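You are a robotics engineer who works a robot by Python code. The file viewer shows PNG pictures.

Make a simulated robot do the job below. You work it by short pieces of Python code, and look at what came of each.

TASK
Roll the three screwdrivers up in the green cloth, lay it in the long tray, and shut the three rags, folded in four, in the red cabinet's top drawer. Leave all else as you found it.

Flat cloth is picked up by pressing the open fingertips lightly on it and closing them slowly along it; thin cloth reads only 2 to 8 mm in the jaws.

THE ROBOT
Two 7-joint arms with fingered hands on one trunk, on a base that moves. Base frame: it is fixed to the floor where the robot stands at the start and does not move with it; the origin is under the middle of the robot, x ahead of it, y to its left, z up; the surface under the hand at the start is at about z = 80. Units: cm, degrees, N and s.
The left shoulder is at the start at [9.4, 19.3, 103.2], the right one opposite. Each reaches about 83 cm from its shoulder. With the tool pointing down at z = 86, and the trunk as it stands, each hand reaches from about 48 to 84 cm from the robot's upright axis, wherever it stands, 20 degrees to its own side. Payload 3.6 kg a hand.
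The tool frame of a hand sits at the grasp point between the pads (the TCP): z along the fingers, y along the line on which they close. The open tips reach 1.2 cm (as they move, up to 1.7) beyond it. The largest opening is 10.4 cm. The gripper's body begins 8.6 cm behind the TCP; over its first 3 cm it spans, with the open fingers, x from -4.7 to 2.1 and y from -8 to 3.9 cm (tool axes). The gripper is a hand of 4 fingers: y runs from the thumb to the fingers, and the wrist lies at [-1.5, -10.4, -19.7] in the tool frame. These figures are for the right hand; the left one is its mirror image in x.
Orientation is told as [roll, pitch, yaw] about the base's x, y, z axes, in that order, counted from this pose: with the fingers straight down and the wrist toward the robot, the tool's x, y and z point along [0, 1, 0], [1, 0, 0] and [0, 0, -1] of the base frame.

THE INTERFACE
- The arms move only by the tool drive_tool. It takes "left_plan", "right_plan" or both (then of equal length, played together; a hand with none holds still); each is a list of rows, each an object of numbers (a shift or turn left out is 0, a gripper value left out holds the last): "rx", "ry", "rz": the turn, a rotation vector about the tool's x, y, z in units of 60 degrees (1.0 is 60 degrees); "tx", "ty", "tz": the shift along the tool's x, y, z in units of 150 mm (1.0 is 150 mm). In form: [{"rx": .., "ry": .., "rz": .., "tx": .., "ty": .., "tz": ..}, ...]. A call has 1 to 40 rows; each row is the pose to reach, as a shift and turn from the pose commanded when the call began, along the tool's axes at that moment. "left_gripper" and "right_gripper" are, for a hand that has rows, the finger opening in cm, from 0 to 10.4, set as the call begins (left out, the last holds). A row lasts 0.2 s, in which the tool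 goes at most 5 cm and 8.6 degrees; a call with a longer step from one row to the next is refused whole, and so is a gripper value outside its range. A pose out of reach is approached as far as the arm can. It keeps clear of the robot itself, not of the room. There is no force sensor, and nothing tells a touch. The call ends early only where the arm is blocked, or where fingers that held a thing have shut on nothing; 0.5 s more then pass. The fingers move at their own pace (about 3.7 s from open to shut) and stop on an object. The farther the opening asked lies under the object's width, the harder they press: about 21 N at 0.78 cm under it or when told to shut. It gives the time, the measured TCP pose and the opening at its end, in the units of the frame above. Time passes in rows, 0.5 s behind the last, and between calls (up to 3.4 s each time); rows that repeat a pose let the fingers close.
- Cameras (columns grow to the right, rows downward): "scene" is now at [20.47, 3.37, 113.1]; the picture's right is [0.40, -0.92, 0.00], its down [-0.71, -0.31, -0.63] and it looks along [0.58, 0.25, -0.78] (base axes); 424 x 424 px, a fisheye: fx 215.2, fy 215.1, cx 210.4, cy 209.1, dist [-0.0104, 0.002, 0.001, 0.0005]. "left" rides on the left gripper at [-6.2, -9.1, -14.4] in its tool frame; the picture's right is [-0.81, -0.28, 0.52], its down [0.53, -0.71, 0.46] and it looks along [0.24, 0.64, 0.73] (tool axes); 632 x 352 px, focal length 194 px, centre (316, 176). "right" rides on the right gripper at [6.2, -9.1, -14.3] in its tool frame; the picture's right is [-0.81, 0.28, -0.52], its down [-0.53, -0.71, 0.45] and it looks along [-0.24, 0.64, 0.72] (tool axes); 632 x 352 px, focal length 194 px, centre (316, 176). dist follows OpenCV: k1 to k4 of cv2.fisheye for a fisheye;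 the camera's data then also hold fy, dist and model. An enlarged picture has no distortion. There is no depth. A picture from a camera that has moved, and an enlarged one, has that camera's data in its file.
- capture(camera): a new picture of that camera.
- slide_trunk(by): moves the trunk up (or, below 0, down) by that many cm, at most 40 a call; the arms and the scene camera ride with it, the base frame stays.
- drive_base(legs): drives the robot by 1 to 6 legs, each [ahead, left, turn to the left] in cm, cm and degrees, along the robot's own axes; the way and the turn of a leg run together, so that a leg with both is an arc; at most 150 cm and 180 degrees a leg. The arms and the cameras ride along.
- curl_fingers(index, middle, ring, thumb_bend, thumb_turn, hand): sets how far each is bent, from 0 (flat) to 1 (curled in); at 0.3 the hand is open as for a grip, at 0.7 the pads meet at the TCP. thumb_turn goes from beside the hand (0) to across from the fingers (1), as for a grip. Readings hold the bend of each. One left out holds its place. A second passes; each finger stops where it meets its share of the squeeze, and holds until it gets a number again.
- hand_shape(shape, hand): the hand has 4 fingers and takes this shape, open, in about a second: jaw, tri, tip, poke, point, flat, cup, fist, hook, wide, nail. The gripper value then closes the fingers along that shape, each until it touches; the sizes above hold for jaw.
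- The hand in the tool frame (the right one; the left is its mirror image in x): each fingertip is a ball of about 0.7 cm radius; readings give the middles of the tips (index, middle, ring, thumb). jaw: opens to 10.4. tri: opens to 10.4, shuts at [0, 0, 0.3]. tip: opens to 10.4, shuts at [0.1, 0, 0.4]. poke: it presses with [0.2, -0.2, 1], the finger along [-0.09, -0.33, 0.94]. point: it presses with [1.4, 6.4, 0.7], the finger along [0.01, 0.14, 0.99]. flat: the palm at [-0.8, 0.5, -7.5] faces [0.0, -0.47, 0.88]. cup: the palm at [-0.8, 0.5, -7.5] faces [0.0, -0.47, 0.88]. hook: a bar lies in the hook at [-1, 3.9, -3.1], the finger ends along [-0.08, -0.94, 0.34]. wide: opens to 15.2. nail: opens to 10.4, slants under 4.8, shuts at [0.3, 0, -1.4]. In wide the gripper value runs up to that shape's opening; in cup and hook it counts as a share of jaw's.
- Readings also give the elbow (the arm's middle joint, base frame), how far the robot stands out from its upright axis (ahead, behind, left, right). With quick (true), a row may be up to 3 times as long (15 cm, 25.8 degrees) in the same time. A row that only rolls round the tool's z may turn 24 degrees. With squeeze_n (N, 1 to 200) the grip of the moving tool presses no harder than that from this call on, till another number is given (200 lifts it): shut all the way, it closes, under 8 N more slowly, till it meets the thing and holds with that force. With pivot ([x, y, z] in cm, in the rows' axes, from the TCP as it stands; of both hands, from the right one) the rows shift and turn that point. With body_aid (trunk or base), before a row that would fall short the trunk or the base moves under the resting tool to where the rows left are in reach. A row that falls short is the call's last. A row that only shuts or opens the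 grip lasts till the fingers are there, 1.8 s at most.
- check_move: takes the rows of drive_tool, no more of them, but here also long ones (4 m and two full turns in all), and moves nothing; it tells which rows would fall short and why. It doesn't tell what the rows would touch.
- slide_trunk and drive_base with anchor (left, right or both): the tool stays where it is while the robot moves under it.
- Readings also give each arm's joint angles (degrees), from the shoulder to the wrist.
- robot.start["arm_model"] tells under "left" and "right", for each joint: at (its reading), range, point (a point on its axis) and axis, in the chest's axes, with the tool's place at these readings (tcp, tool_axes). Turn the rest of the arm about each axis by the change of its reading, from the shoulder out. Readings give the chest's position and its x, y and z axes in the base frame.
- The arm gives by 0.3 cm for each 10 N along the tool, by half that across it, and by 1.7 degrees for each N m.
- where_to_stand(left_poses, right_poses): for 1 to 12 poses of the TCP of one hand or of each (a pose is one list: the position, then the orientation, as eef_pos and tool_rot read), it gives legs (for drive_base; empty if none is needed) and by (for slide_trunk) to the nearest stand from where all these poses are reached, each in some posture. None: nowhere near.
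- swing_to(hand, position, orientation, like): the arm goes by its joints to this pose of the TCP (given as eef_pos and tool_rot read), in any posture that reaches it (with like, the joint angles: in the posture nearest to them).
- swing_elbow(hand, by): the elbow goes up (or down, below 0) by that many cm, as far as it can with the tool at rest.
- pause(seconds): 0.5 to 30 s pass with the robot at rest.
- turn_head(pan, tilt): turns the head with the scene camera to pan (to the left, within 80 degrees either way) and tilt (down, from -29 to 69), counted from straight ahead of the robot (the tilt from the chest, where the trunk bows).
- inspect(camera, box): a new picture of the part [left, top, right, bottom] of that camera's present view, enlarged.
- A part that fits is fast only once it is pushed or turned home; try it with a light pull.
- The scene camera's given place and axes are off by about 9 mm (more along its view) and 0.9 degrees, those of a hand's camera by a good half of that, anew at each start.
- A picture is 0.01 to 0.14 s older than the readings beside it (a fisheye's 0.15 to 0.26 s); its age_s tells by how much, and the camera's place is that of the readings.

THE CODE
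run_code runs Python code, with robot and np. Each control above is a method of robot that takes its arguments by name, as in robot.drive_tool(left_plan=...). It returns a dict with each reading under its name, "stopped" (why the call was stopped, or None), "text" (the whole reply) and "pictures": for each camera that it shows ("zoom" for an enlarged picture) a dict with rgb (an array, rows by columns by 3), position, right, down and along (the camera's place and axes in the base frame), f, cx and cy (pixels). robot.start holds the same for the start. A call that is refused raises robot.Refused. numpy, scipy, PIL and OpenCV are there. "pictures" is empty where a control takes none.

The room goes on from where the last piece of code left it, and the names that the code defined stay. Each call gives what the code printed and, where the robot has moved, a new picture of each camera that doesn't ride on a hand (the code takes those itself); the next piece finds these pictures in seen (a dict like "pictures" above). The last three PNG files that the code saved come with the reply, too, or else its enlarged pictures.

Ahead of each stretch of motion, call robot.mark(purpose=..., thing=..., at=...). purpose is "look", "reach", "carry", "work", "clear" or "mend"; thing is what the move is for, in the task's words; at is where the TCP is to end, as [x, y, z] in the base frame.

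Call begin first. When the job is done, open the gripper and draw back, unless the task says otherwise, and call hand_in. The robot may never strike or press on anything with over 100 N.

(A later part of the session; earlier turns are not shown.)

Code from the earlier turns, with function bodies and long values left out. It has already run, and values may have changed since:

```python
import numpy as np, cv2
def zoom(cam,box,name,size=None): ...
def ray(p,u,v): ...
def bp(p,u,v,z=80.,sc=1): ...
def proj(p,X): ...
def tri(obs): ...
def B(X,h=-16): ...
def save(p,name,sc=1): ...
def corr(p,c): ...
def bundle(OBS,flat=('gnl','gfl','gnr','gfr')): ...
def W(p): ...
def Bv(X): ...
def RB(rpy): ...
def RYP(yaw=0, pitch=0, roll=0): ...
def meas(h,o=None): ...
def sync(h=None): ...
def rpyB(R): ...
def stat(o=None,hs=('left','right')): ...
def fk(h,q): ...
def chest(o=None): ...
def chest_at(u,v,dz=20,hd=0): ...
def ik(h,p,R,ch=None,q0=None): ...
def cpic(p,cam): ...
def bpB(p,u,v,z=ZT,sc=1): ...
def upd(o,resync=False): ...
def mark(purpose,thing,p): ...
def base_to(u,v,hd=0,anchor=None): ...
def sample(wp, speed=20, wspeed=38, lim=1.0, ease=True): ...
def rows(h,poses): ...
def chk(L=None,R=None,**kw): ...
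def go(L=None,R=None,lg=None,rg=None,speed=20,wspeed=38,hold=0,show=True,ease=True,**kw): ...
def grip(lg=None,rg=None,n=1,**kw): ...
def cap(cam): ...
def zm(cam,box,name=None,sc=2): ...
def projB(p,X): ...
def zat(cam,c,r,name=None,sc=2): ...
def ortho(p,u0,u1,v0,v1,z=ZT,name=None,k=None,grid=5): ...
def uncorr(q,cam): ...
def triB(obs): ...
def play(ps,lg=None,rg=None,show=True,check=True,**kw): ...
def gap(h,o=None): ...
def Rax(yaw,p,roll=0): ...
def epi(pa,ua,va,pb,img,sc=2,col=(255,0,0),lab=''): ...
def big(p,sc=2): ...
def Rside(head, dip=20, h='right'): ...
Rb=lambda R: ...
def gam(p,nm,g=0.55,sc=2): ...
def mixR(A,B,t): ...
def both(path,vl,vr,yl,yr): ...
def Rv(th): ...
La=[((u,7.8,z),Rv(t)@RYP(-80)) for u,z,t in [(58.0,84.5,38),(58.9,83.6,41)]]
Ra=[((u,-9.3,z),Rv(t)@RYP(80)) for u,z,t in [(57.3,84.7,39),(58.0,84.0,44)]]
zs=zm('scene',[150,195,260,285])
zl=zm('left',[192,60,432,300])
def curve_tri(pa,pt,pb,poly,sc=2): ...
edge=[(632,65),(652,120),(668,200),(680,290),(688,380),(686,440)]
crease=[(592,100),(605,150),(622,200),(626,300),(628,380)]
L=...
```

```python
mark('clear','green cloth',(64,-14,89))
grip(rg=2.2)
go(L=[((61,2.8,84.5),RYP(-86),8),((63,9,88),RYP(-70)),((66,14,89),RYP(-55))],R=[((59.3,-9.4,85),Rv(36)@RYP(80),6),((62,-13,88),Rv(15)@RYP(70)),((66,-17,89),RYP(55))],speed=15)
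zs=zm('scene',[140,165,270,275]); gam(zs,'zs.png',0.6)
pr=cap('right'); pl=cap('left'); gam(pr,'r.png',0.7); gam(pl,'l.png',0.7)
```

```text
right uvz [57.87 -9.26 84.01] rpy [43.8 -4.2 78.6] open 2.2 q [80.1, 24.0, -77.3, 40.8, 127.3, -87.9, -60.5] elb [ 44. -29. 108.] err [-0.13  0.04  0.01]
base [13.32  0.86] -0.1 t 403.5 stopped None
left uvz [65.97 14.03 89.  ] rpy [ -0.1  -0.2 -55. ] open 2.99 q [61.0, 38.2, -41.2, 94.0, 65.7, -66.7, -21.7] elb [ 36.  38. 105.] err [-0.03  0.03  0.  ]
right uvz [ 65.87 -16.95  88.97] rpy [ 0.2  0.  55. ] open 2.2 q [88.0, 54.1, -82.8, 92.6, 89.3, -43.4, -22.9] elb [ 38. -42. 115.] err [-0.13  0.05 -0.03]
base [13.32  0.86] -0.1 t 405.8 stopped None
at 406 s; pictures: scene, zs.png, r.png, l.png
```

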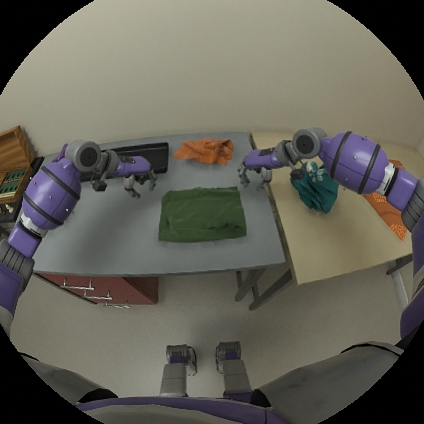

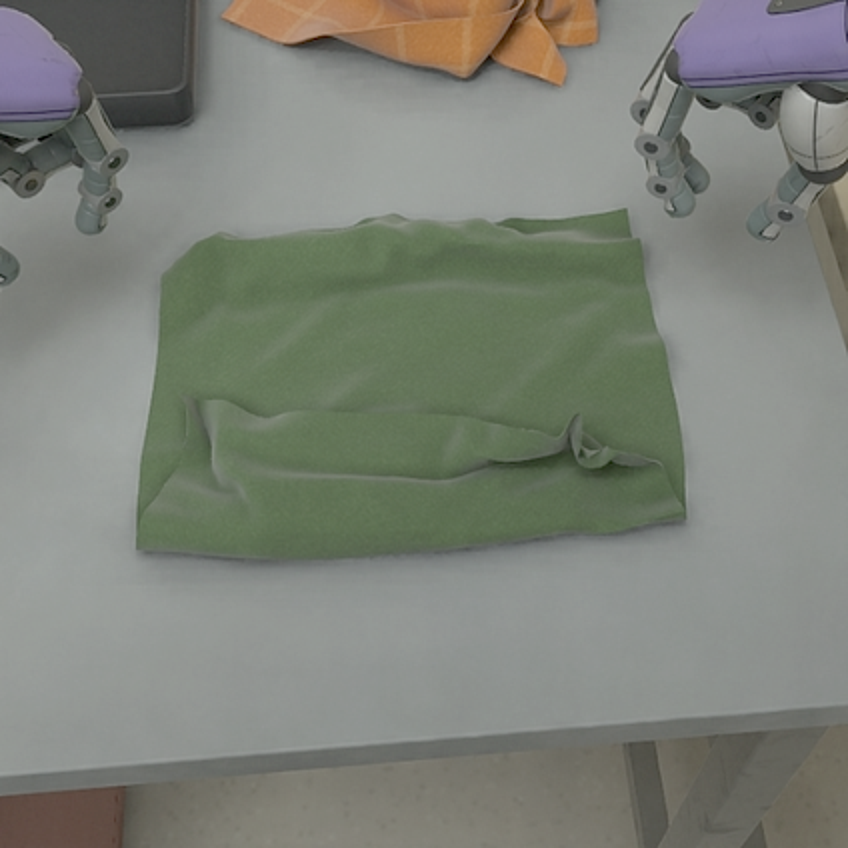

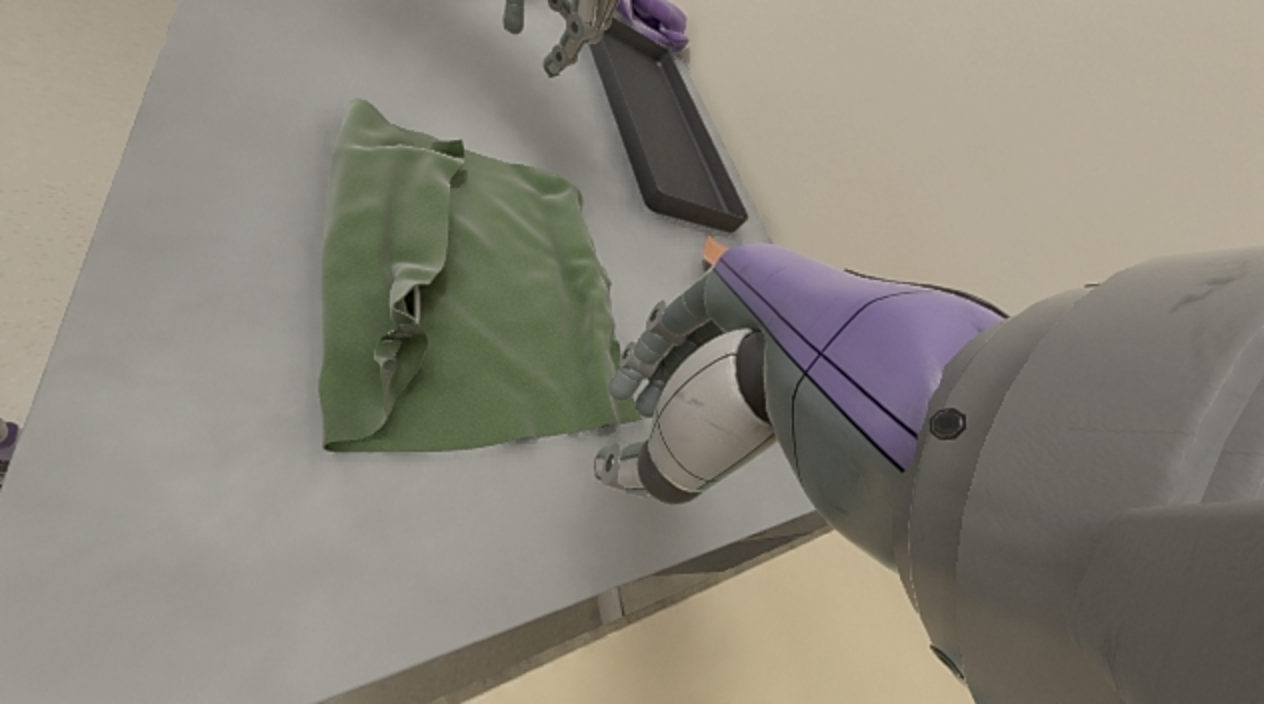

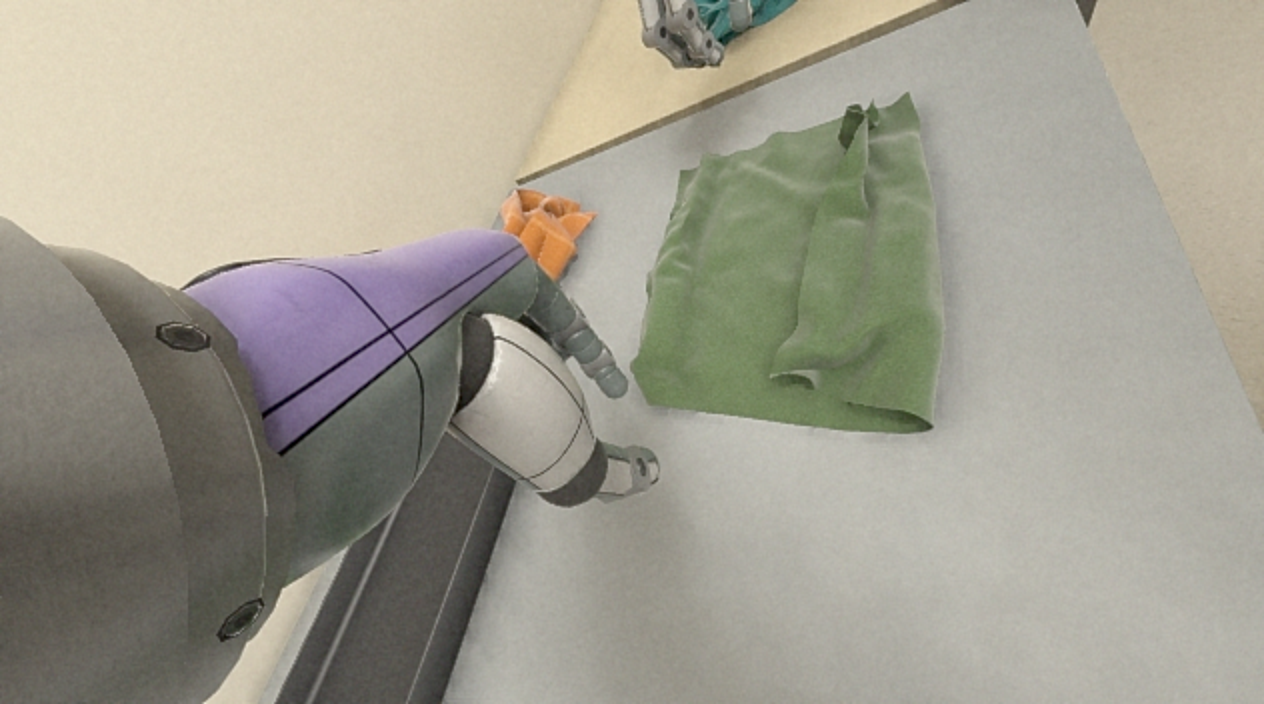

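```python
gam(zm('left',[290,70,400,220]),'zl.png',0.6); gam(zm('right',[240,80,340,230]),'zr.png',0.6)
z2=zm('scene',[155,175,250,215]); ortho(z2,64,78,-17,14,80.4,'o.png',grid=2)
```

```text
at 406 s; pictures: zl.png, zr.png, o.png
```

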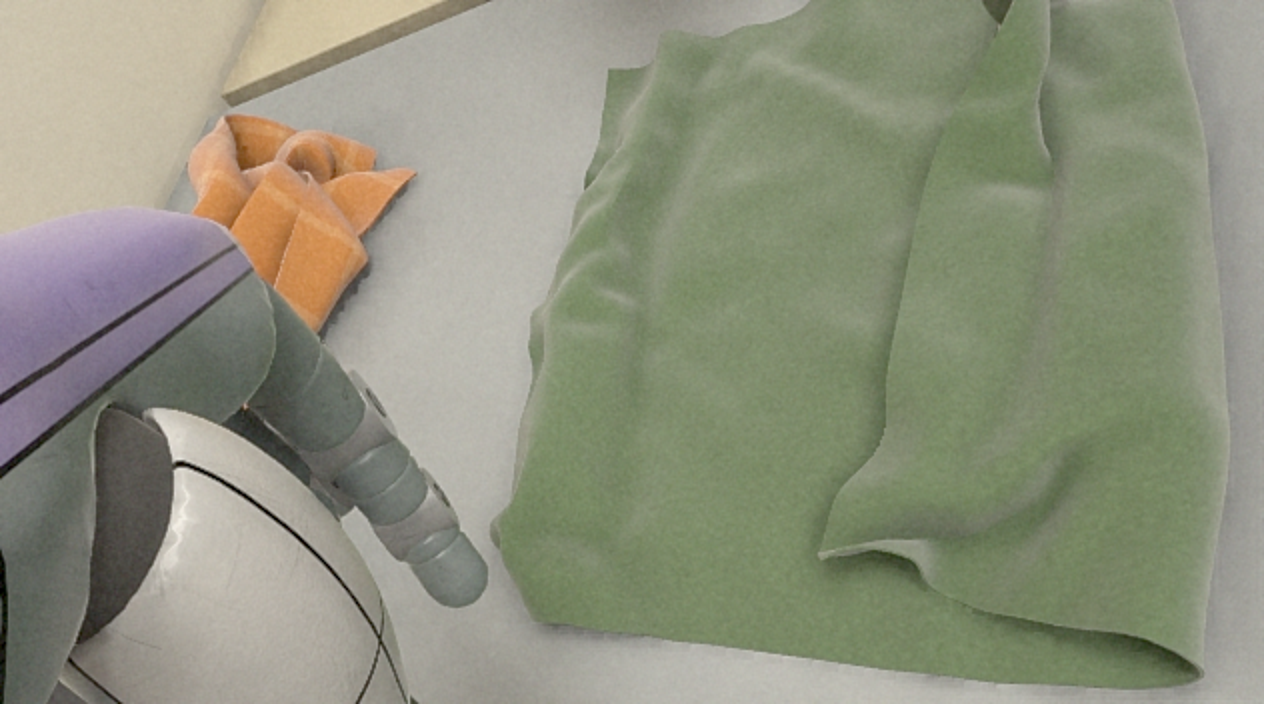

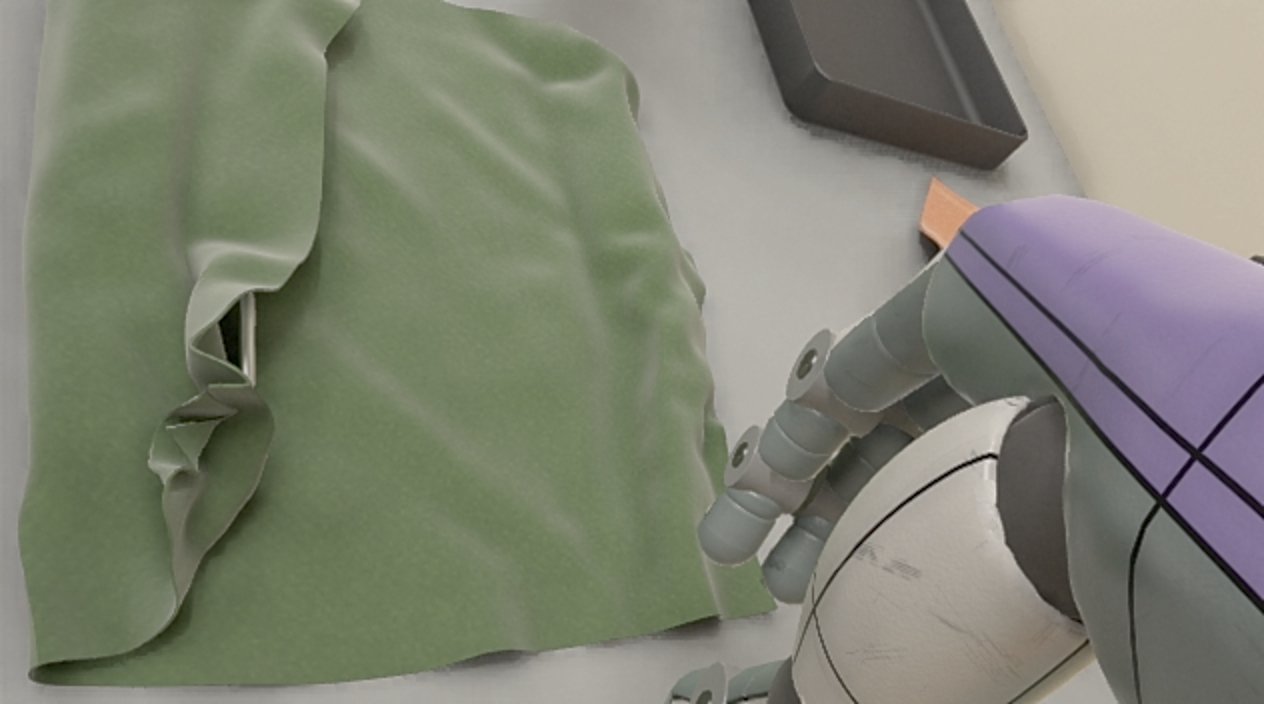

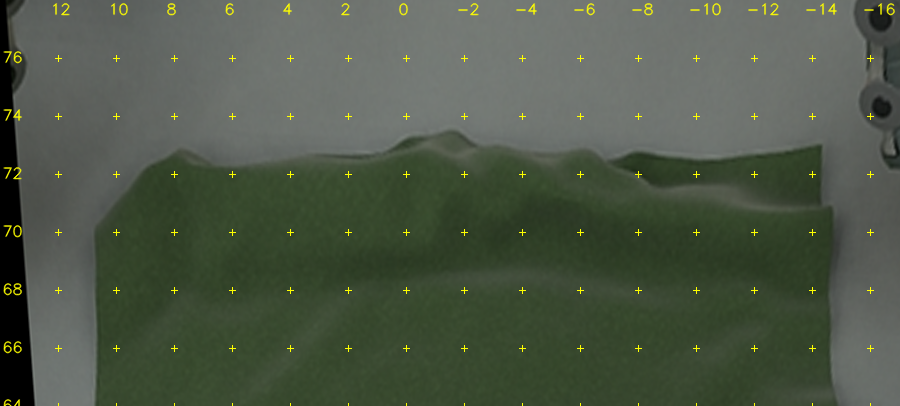

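```python
mark('reach','green cloth',(71.7,6.3,80.9))
upd(robot.hand_shape(shape='tri',hand='left'))
L=[((70,9,86),RYP(-72)),((71.7,6.3,83.2),RYP(-80))]
R=[((70,-13.5,86),RYP(72)),((72.2,-11.3,83.2),RYP(80))]
arc=[(73.5,82,0),(70,88.5,-8),(63,92,-16),(56,91.5,-25),(52,87.5,-35),(50,83,-40)]
La=[((u,5.5,z),Rv(t)@RYP(-80)) for u,z,t in arc]; Ra=[((u,-10.5,z),Rv(t)@RYP(80)) for u,z,t in arc]
c=chk(L=L+[((71.7,6.3,80.9),RYP(-80))]+La,R=R+[((72.2,-11.3,80.9),RYP(80))]+Ra)
go(L=L,R=R,lg=2.8,rg=2.8,speed=8,hold=5)
pr=cap('right'); pl=cap('left')
gam(zm('left',[230,120,400,330]),'zl.png',0.6); gam(zm('right',[232,120,402,330]),'zr.png',0.6)
gam(zm('scene',[150,160,260,230]),'zs.png',0.6)
```

```text
14 rows: every row is in reach
left fingertips at the last pose, as now bent (base frame): [[48.0, -14.0, 83.9], [49.4, -14.1, 84.9], [48.7, -5.9, 88.6], [50.8, -2.9, 81.2]]
right fingertips at the last pose, as now bent (base frame): [[45.6, -22.1, 82.0], [46.8, -22.6, 83.1], [43.5, -23.3, 88.9], [44.3, -25.7, 82.9]]
left uvz [71.67  6.24 83.21] rpy [ -0.2  -0.2 -79.7] open 2.67 q [74.4, 14.7, -46.9, 50.5, 76.4, -69.0, -64.1] elb [ 44.  26. 106.] err [-0.03 -0.06  0.01]
right uvz [ 72.1  -11.25  83.2 ] rpy [ 0.1 -0.1 80.2] open 2.61 q [85.8, 26.0, -77.0, 48.1, 108.3, -59.6, -72.9] elb [ 45. -30. 111.] err [-0.1   0.05  0.  ]
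base [13.32  0.86] -0.1 t 409.7 stopped None
at 410 s; pictures: scene, zl.png, zr.png, zs.png
```

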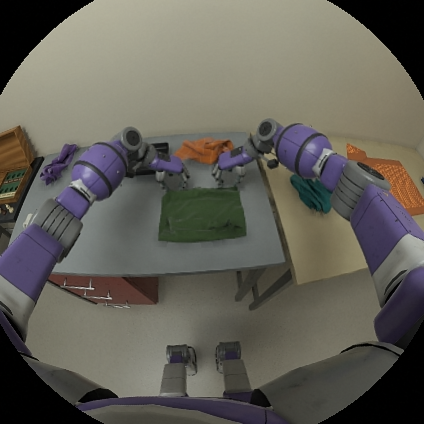

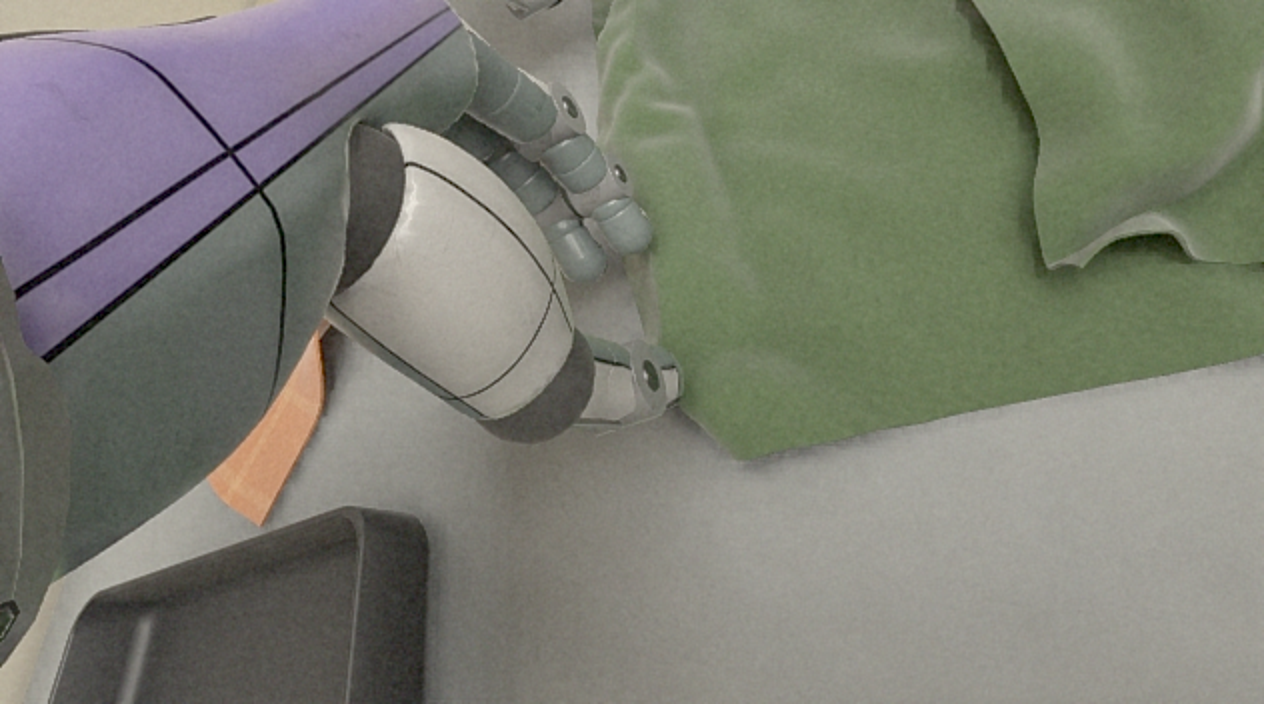

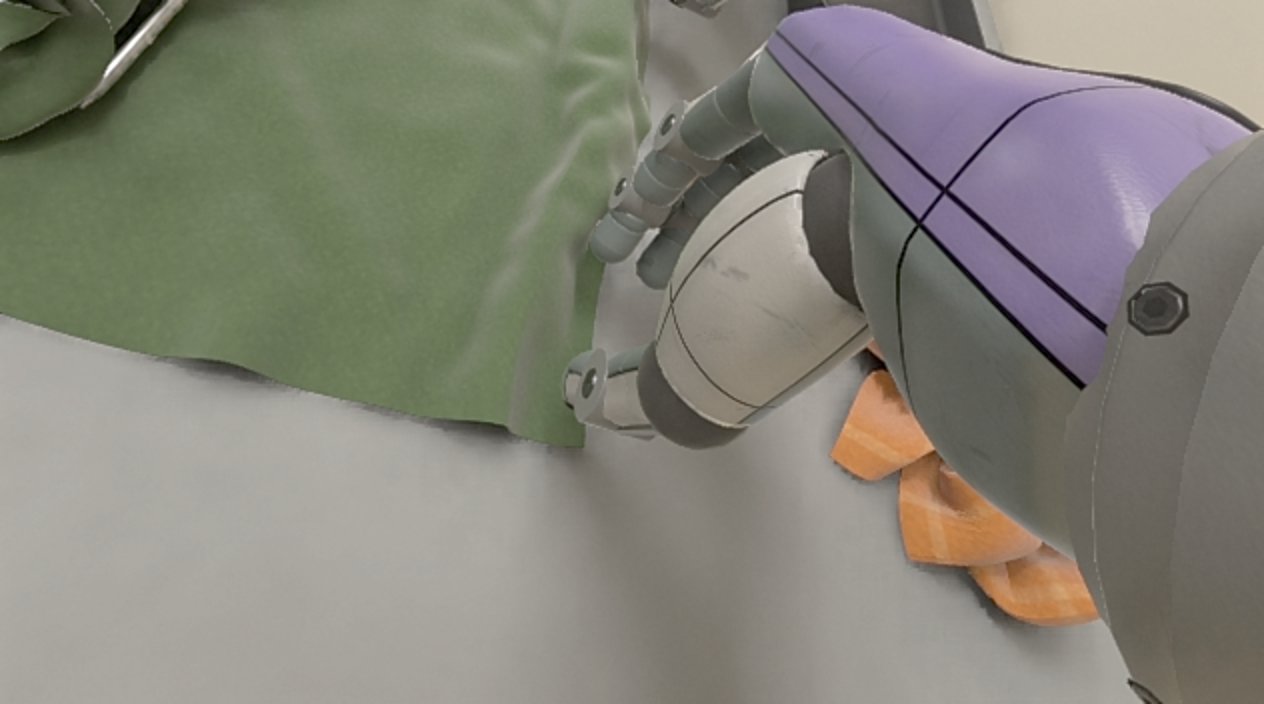

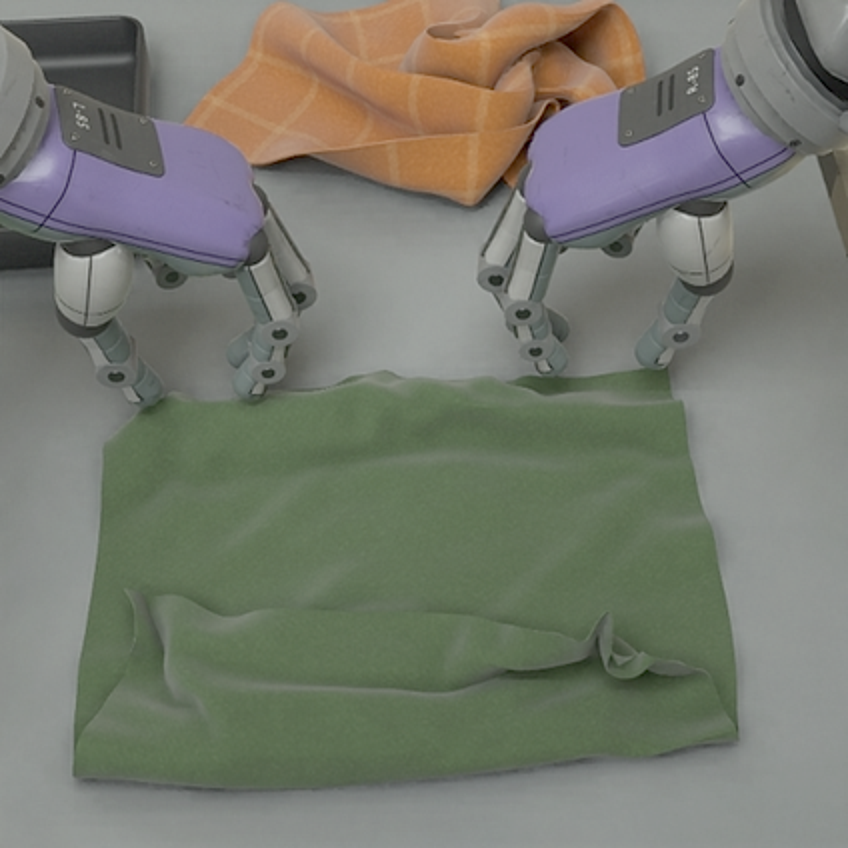

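```python
go(L=[((71.3,6.3,80.9),RYP(-80))],R=[((71.8,-11.2,80.9),RYP(80))],speed=5,show=False)
mark('work','green cloth',(50,5.5,83))
go(L=[((71.2,5.6,80.9),RYP(-80))],R=[((71.7,-10.5,80.9),RYP(80))],lg=0,rg=0,speed=0.8,ease=False,hold=3,squeeze_n=15,show=False)
print(gap('left'),gap('right'))
go(L=[((71.3,5.7,84.5),Rv(-3)@RYP(-80))],R=[((71.6,-10.6,84.5),Rv(-3)@RYP(80))],speed=6)
print(gap('left'),gap('right'))
gam(zm('left',[230,120,400,330]),'zl.png',0.6); gam(zm('right',[232,120,402,330]),'zr.png',0.6)
gam(zm('scene',[150,160,260,230]),'zs.png',0.6)
```

```text
[1.13 0.76] [0.99 1.32]
left uvz [71.29  5.58 84.56] rpy [  2.7  -1.1 -80.2] open 0.49 q [72.3, 17.1, -46.5, 59.0, 74.4, -68.2, -60.6] elb [ 43.  27. 106.] err [-0.01 -0.12  0.06]
right uvz [ 71.52 -10.59  84.55] rpy [-3.   0.3 79.9] open 0.0 q [86.8, 30.6, -79.6, 59.3, 105.3, -54.6, -66.1] elb [ 44. -32. 112.] err [-0.08  0.01  0.05]
base [13.32  0.85] -0.1 t 414.9 stopped None
[1.3  0.79] [1.05 1.32]
at 416 s; pictures: scene, zl.png, zr.png, zs.png
```

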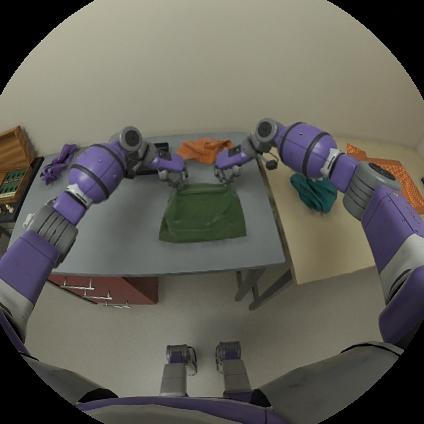

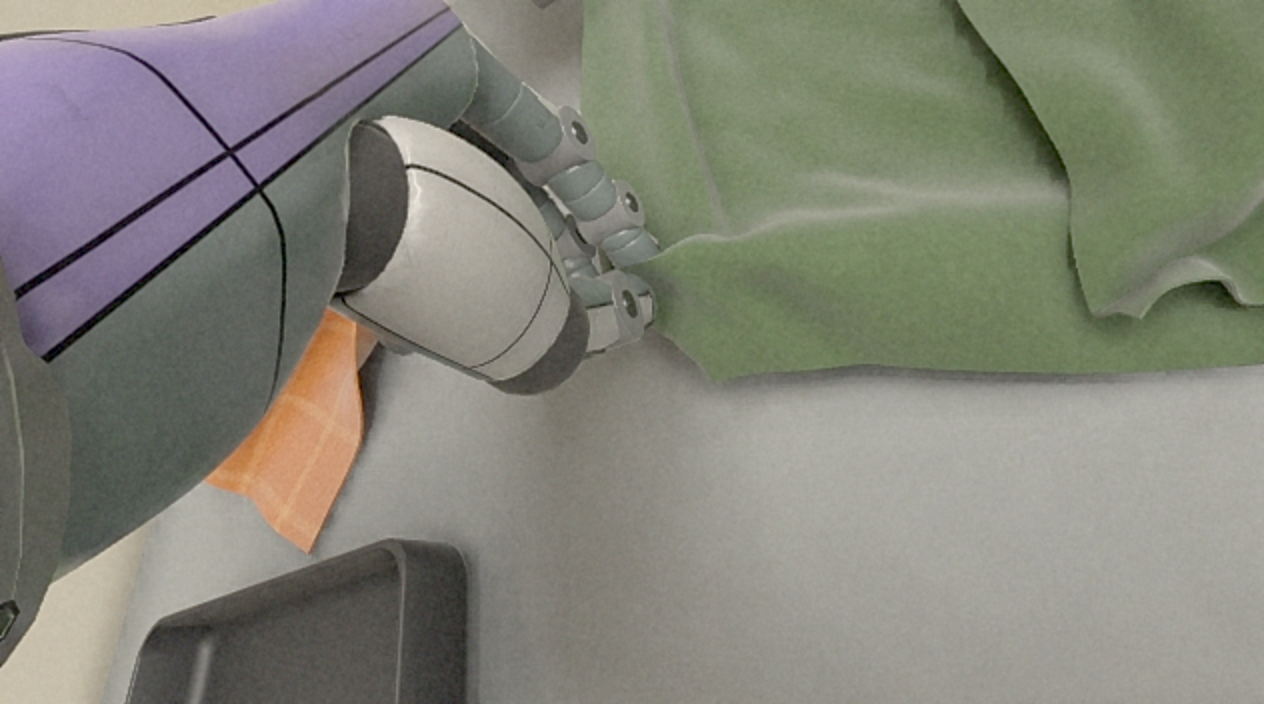

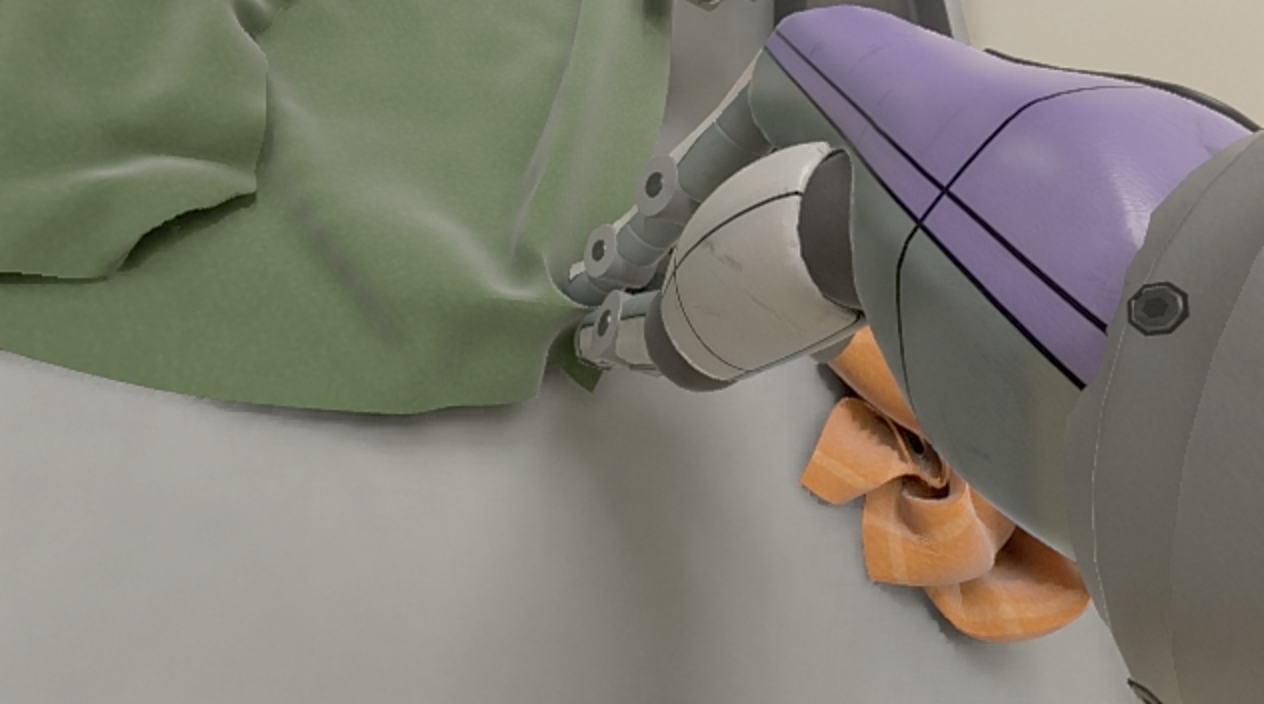

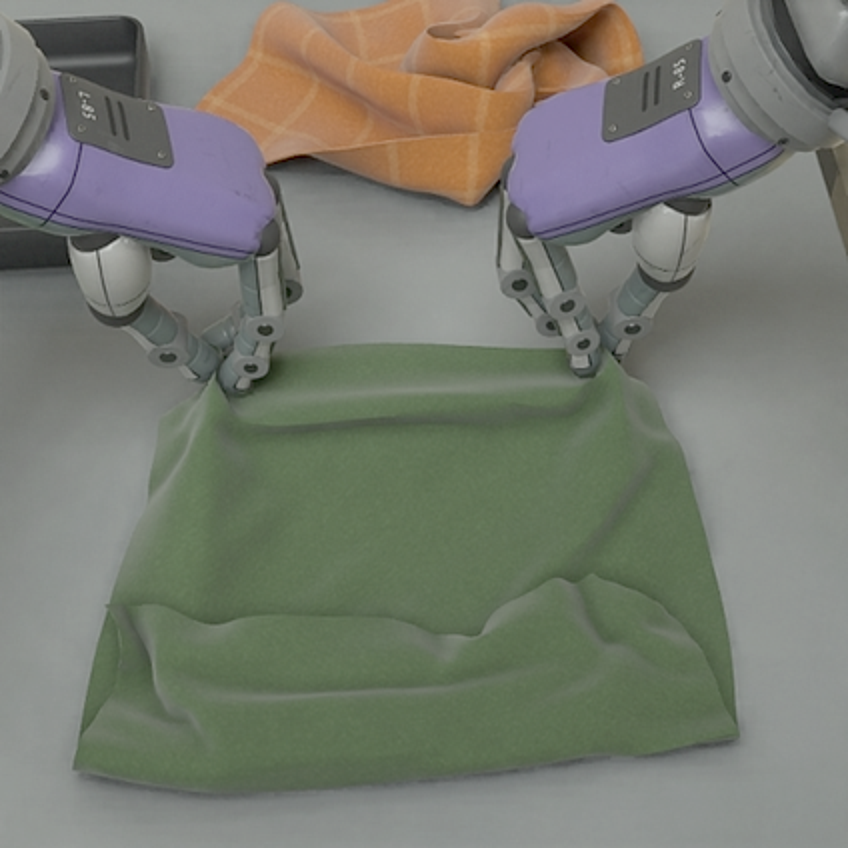

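```python
arc=[(68.5,88,-8),(64,91.2,-14),(59,92.1,-20),(54.5,90.9,-27),(51.4,87.8,-34),(50.2,84.3,-40)]
La=[((u,5.9,z),Rv(t)@RYP(-80)) for u,z,t in arc]; Ra=[((u,-10.8,z),Rv(t)@RYP(80)) for u,z,t in arc]
go(L=La,R=Ra,speed=9)
print(gap('left'),gap('right'))
gam(zm('left',[200,40,500,330]),'zl.png',0.6); gam(zm('right',[132,40,432,330]),'zr.png',0.6)
gam(zm('scene',[145,190,265,280]),'zs.png',0.6)
```

```text
left uvz [50.16  5.76 84.3 ] rpy [ 36.8 -16.6 -85.7] open 0.32 q [21.2, 48.0, -43.7, 125.5, 31.2, -24.1, -38.9] elb [ 20.  42. 101.] err [-0.04 -0.14  0.  ]
right uvz [ 50.15 -10.66  84.31] rpy [-39.6   3.6  78.7] open 0.0 q [59.9, 61.1, -87.8, 134.0, -3.3, -46.1, 7.2] elb [ 30. -44. 109.] err [-0.05  0.14  0.01]
base [13.32  0.85] -0.1 t 419.9 stopped None
[1.22 0.63] [1.01 1.28]
at 420 s; pictures: scene, zl.png, zr.png, zs.png
```

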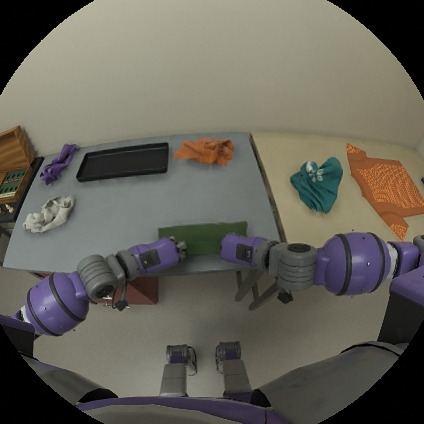

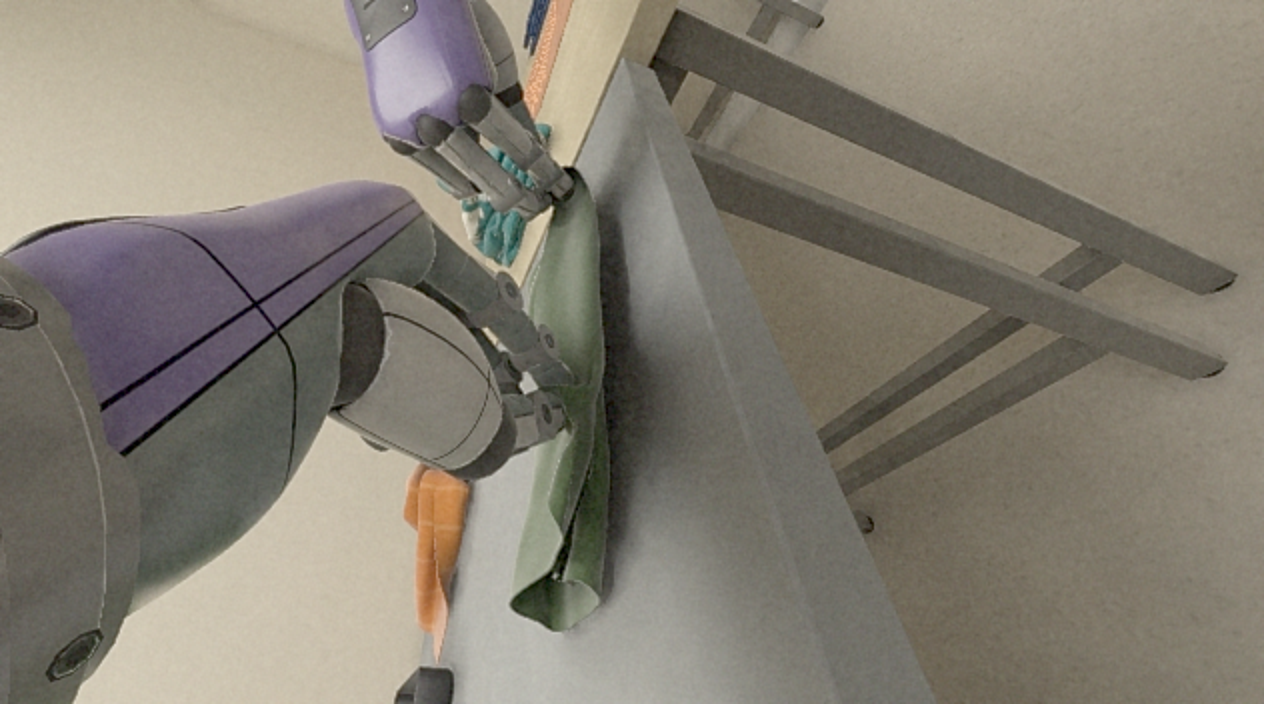

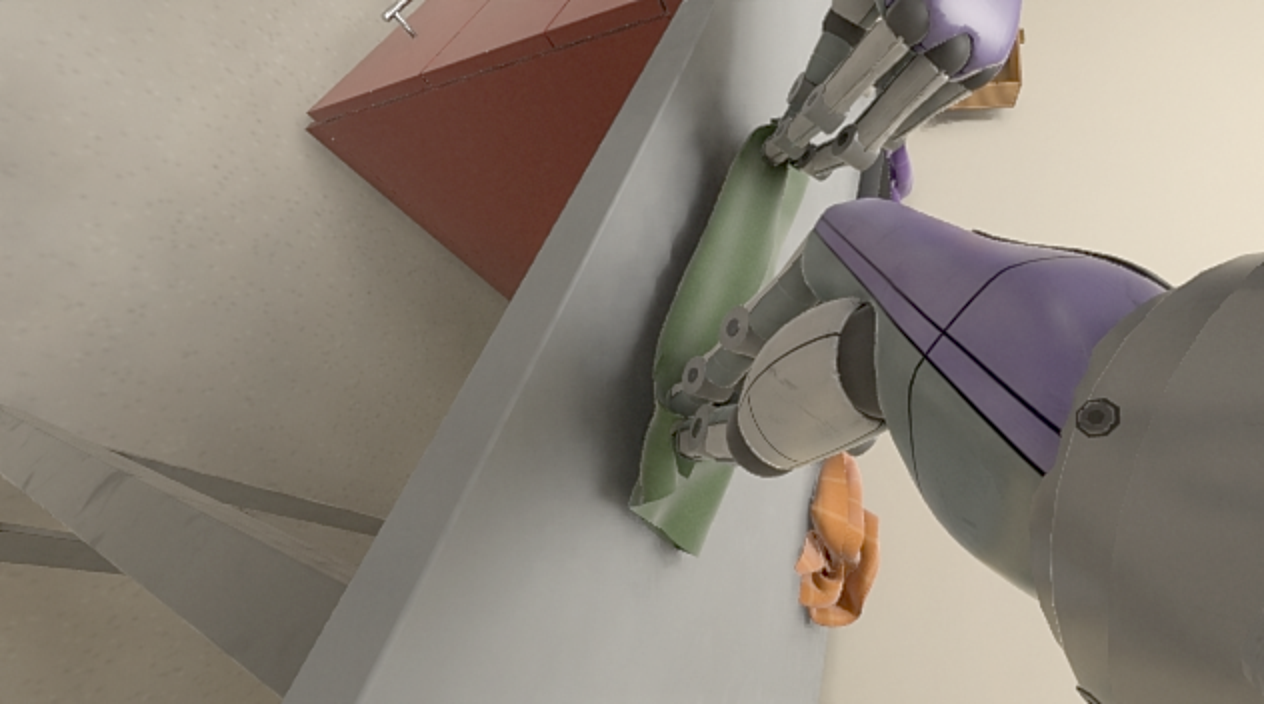

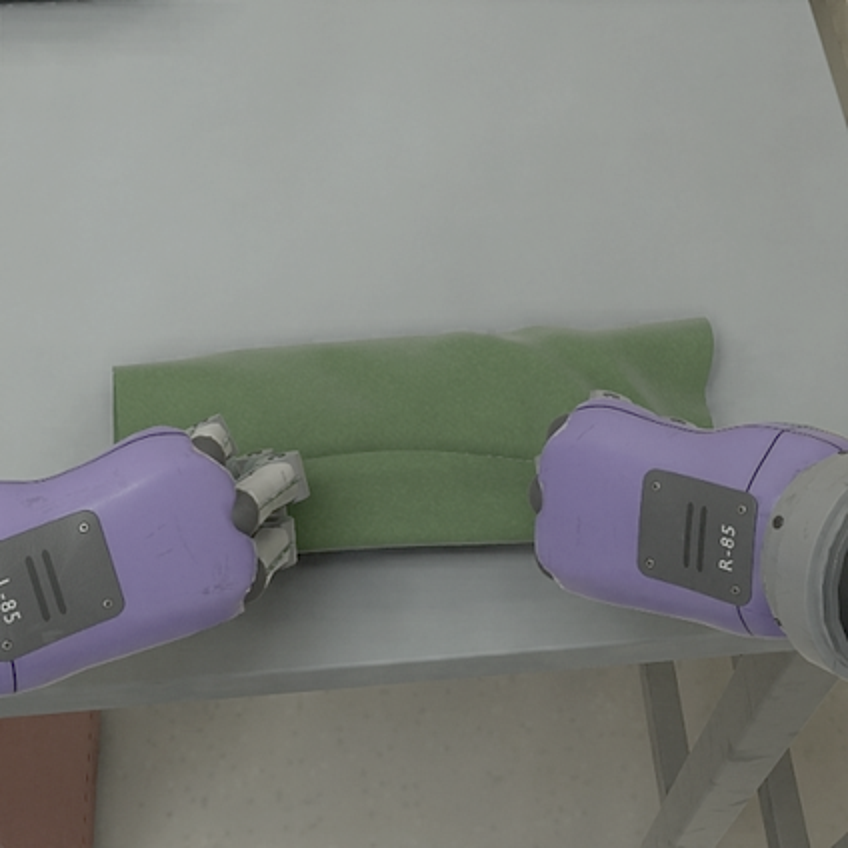

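```python
zs=zm('scene',[145,190,265,280]); zl=zm('left',[200,40,500,330]); zr=zm('right',[132,40,432,330])
fold=[(735,155),(712,215),(685,275),(662,330),(654,380)]
edge=[(790,175),(778,215),(768,255),(750,290)]
for pt in [(320,551),(400,548),(500,544)]: print('fold',curve_tri(zs,pt,zr,fold))
for pt in [(320,456),(400,451),(480,454)]: print('edge',curve_tri(zs,pt,zr,edge))
ortho(zs,44,66,-18,14,81.5,'o.png',grid=2)
gam(zm('right',[270,90,380,200]),'zr.png',0.7)
```

```text
fold (array([48.91,  2.33, 81.63]), 0.01)
fold (array([48.7 , -0.81, 81.81]), 0.02)
fold (array([48.68, -4.78, 81.58]), 0.01)
edge (array([52.1 ,  2.13, 83.53]), 0.0)
edge (array([52.07, -1.03, 83.55]), 0.01)
edge (array([51.27, -3.95, 83.86]), 0.35)
at 420 s; pictures: o.png, zr.png
```

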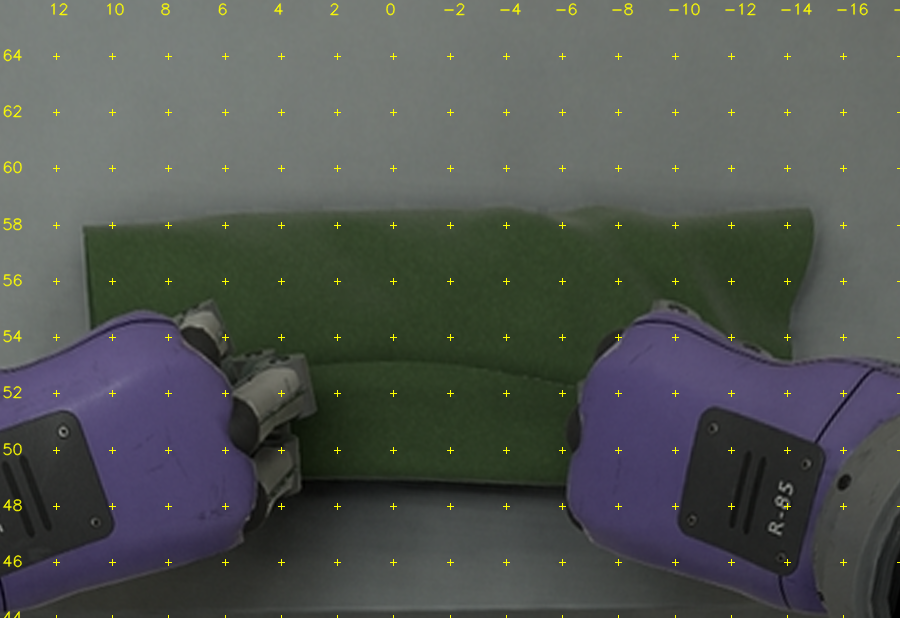

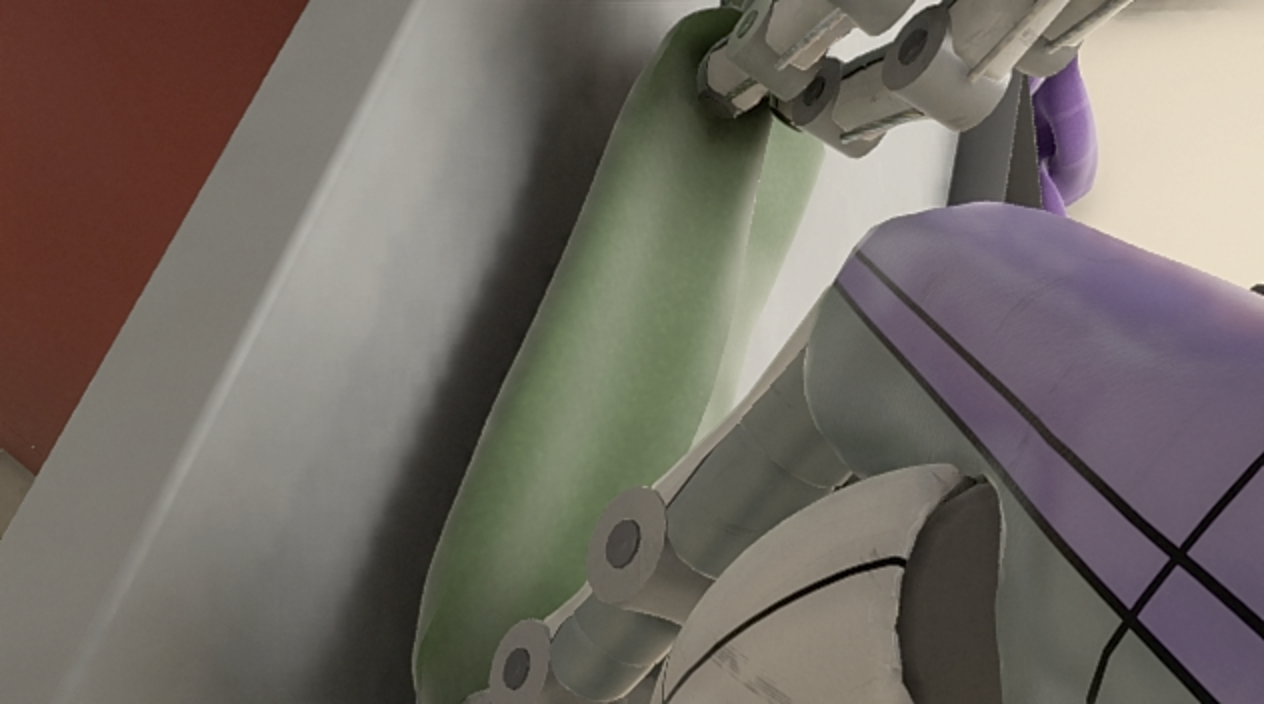

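```python
arc=[(48.3,84.4,-43),(47.0,83.4,-46)]
La=[((u,5.9,z),Rv(t)@RYP(-80)) for u,z,t in arc]; Ra=[((u,-10.8,z),Rv(t)@RYP(80)) for u,z,t in arc]
go(L=La,R=Ra,speed=5)
print(gap('left'),gap('right'))
zs=zm('scene',[145,200,265,290]); zl=zm('left',[200,40,500,330]); zr=zm('right',[132,40,432,330])
gam(zl,'zl.png',0.6); gam(zr,'zr.png',0.6); gam(zs,'zs.png',0.6)
```

```text
left uvz [46.95  5.84 83.41] rpy [ 43.  -18.4 -87.4] open 0.32 q [9.3, 47.3, -40.2, 126.3, 21.2, -14.8, -40.9] elb [ 16.  42. 101.] err [-0.05 -0.06  0.01]
right uvz [ 46.94 -10.62  83.46] rpy [-45.7   4.2  78.1] open 0.0 q [49.9, 60.8, -88.3, 136.3, -21.8, -50.7, 11.0] elb [ 27. -44. 108.] err [-0.06  0.18  0.06]
base [13.32  0.86] -0.1 t 421.8 stopped None
[1.22 0.63] [1.01 1.28]
at 422 s; pictures: scene, zl.png, zr.png, zs.png
```

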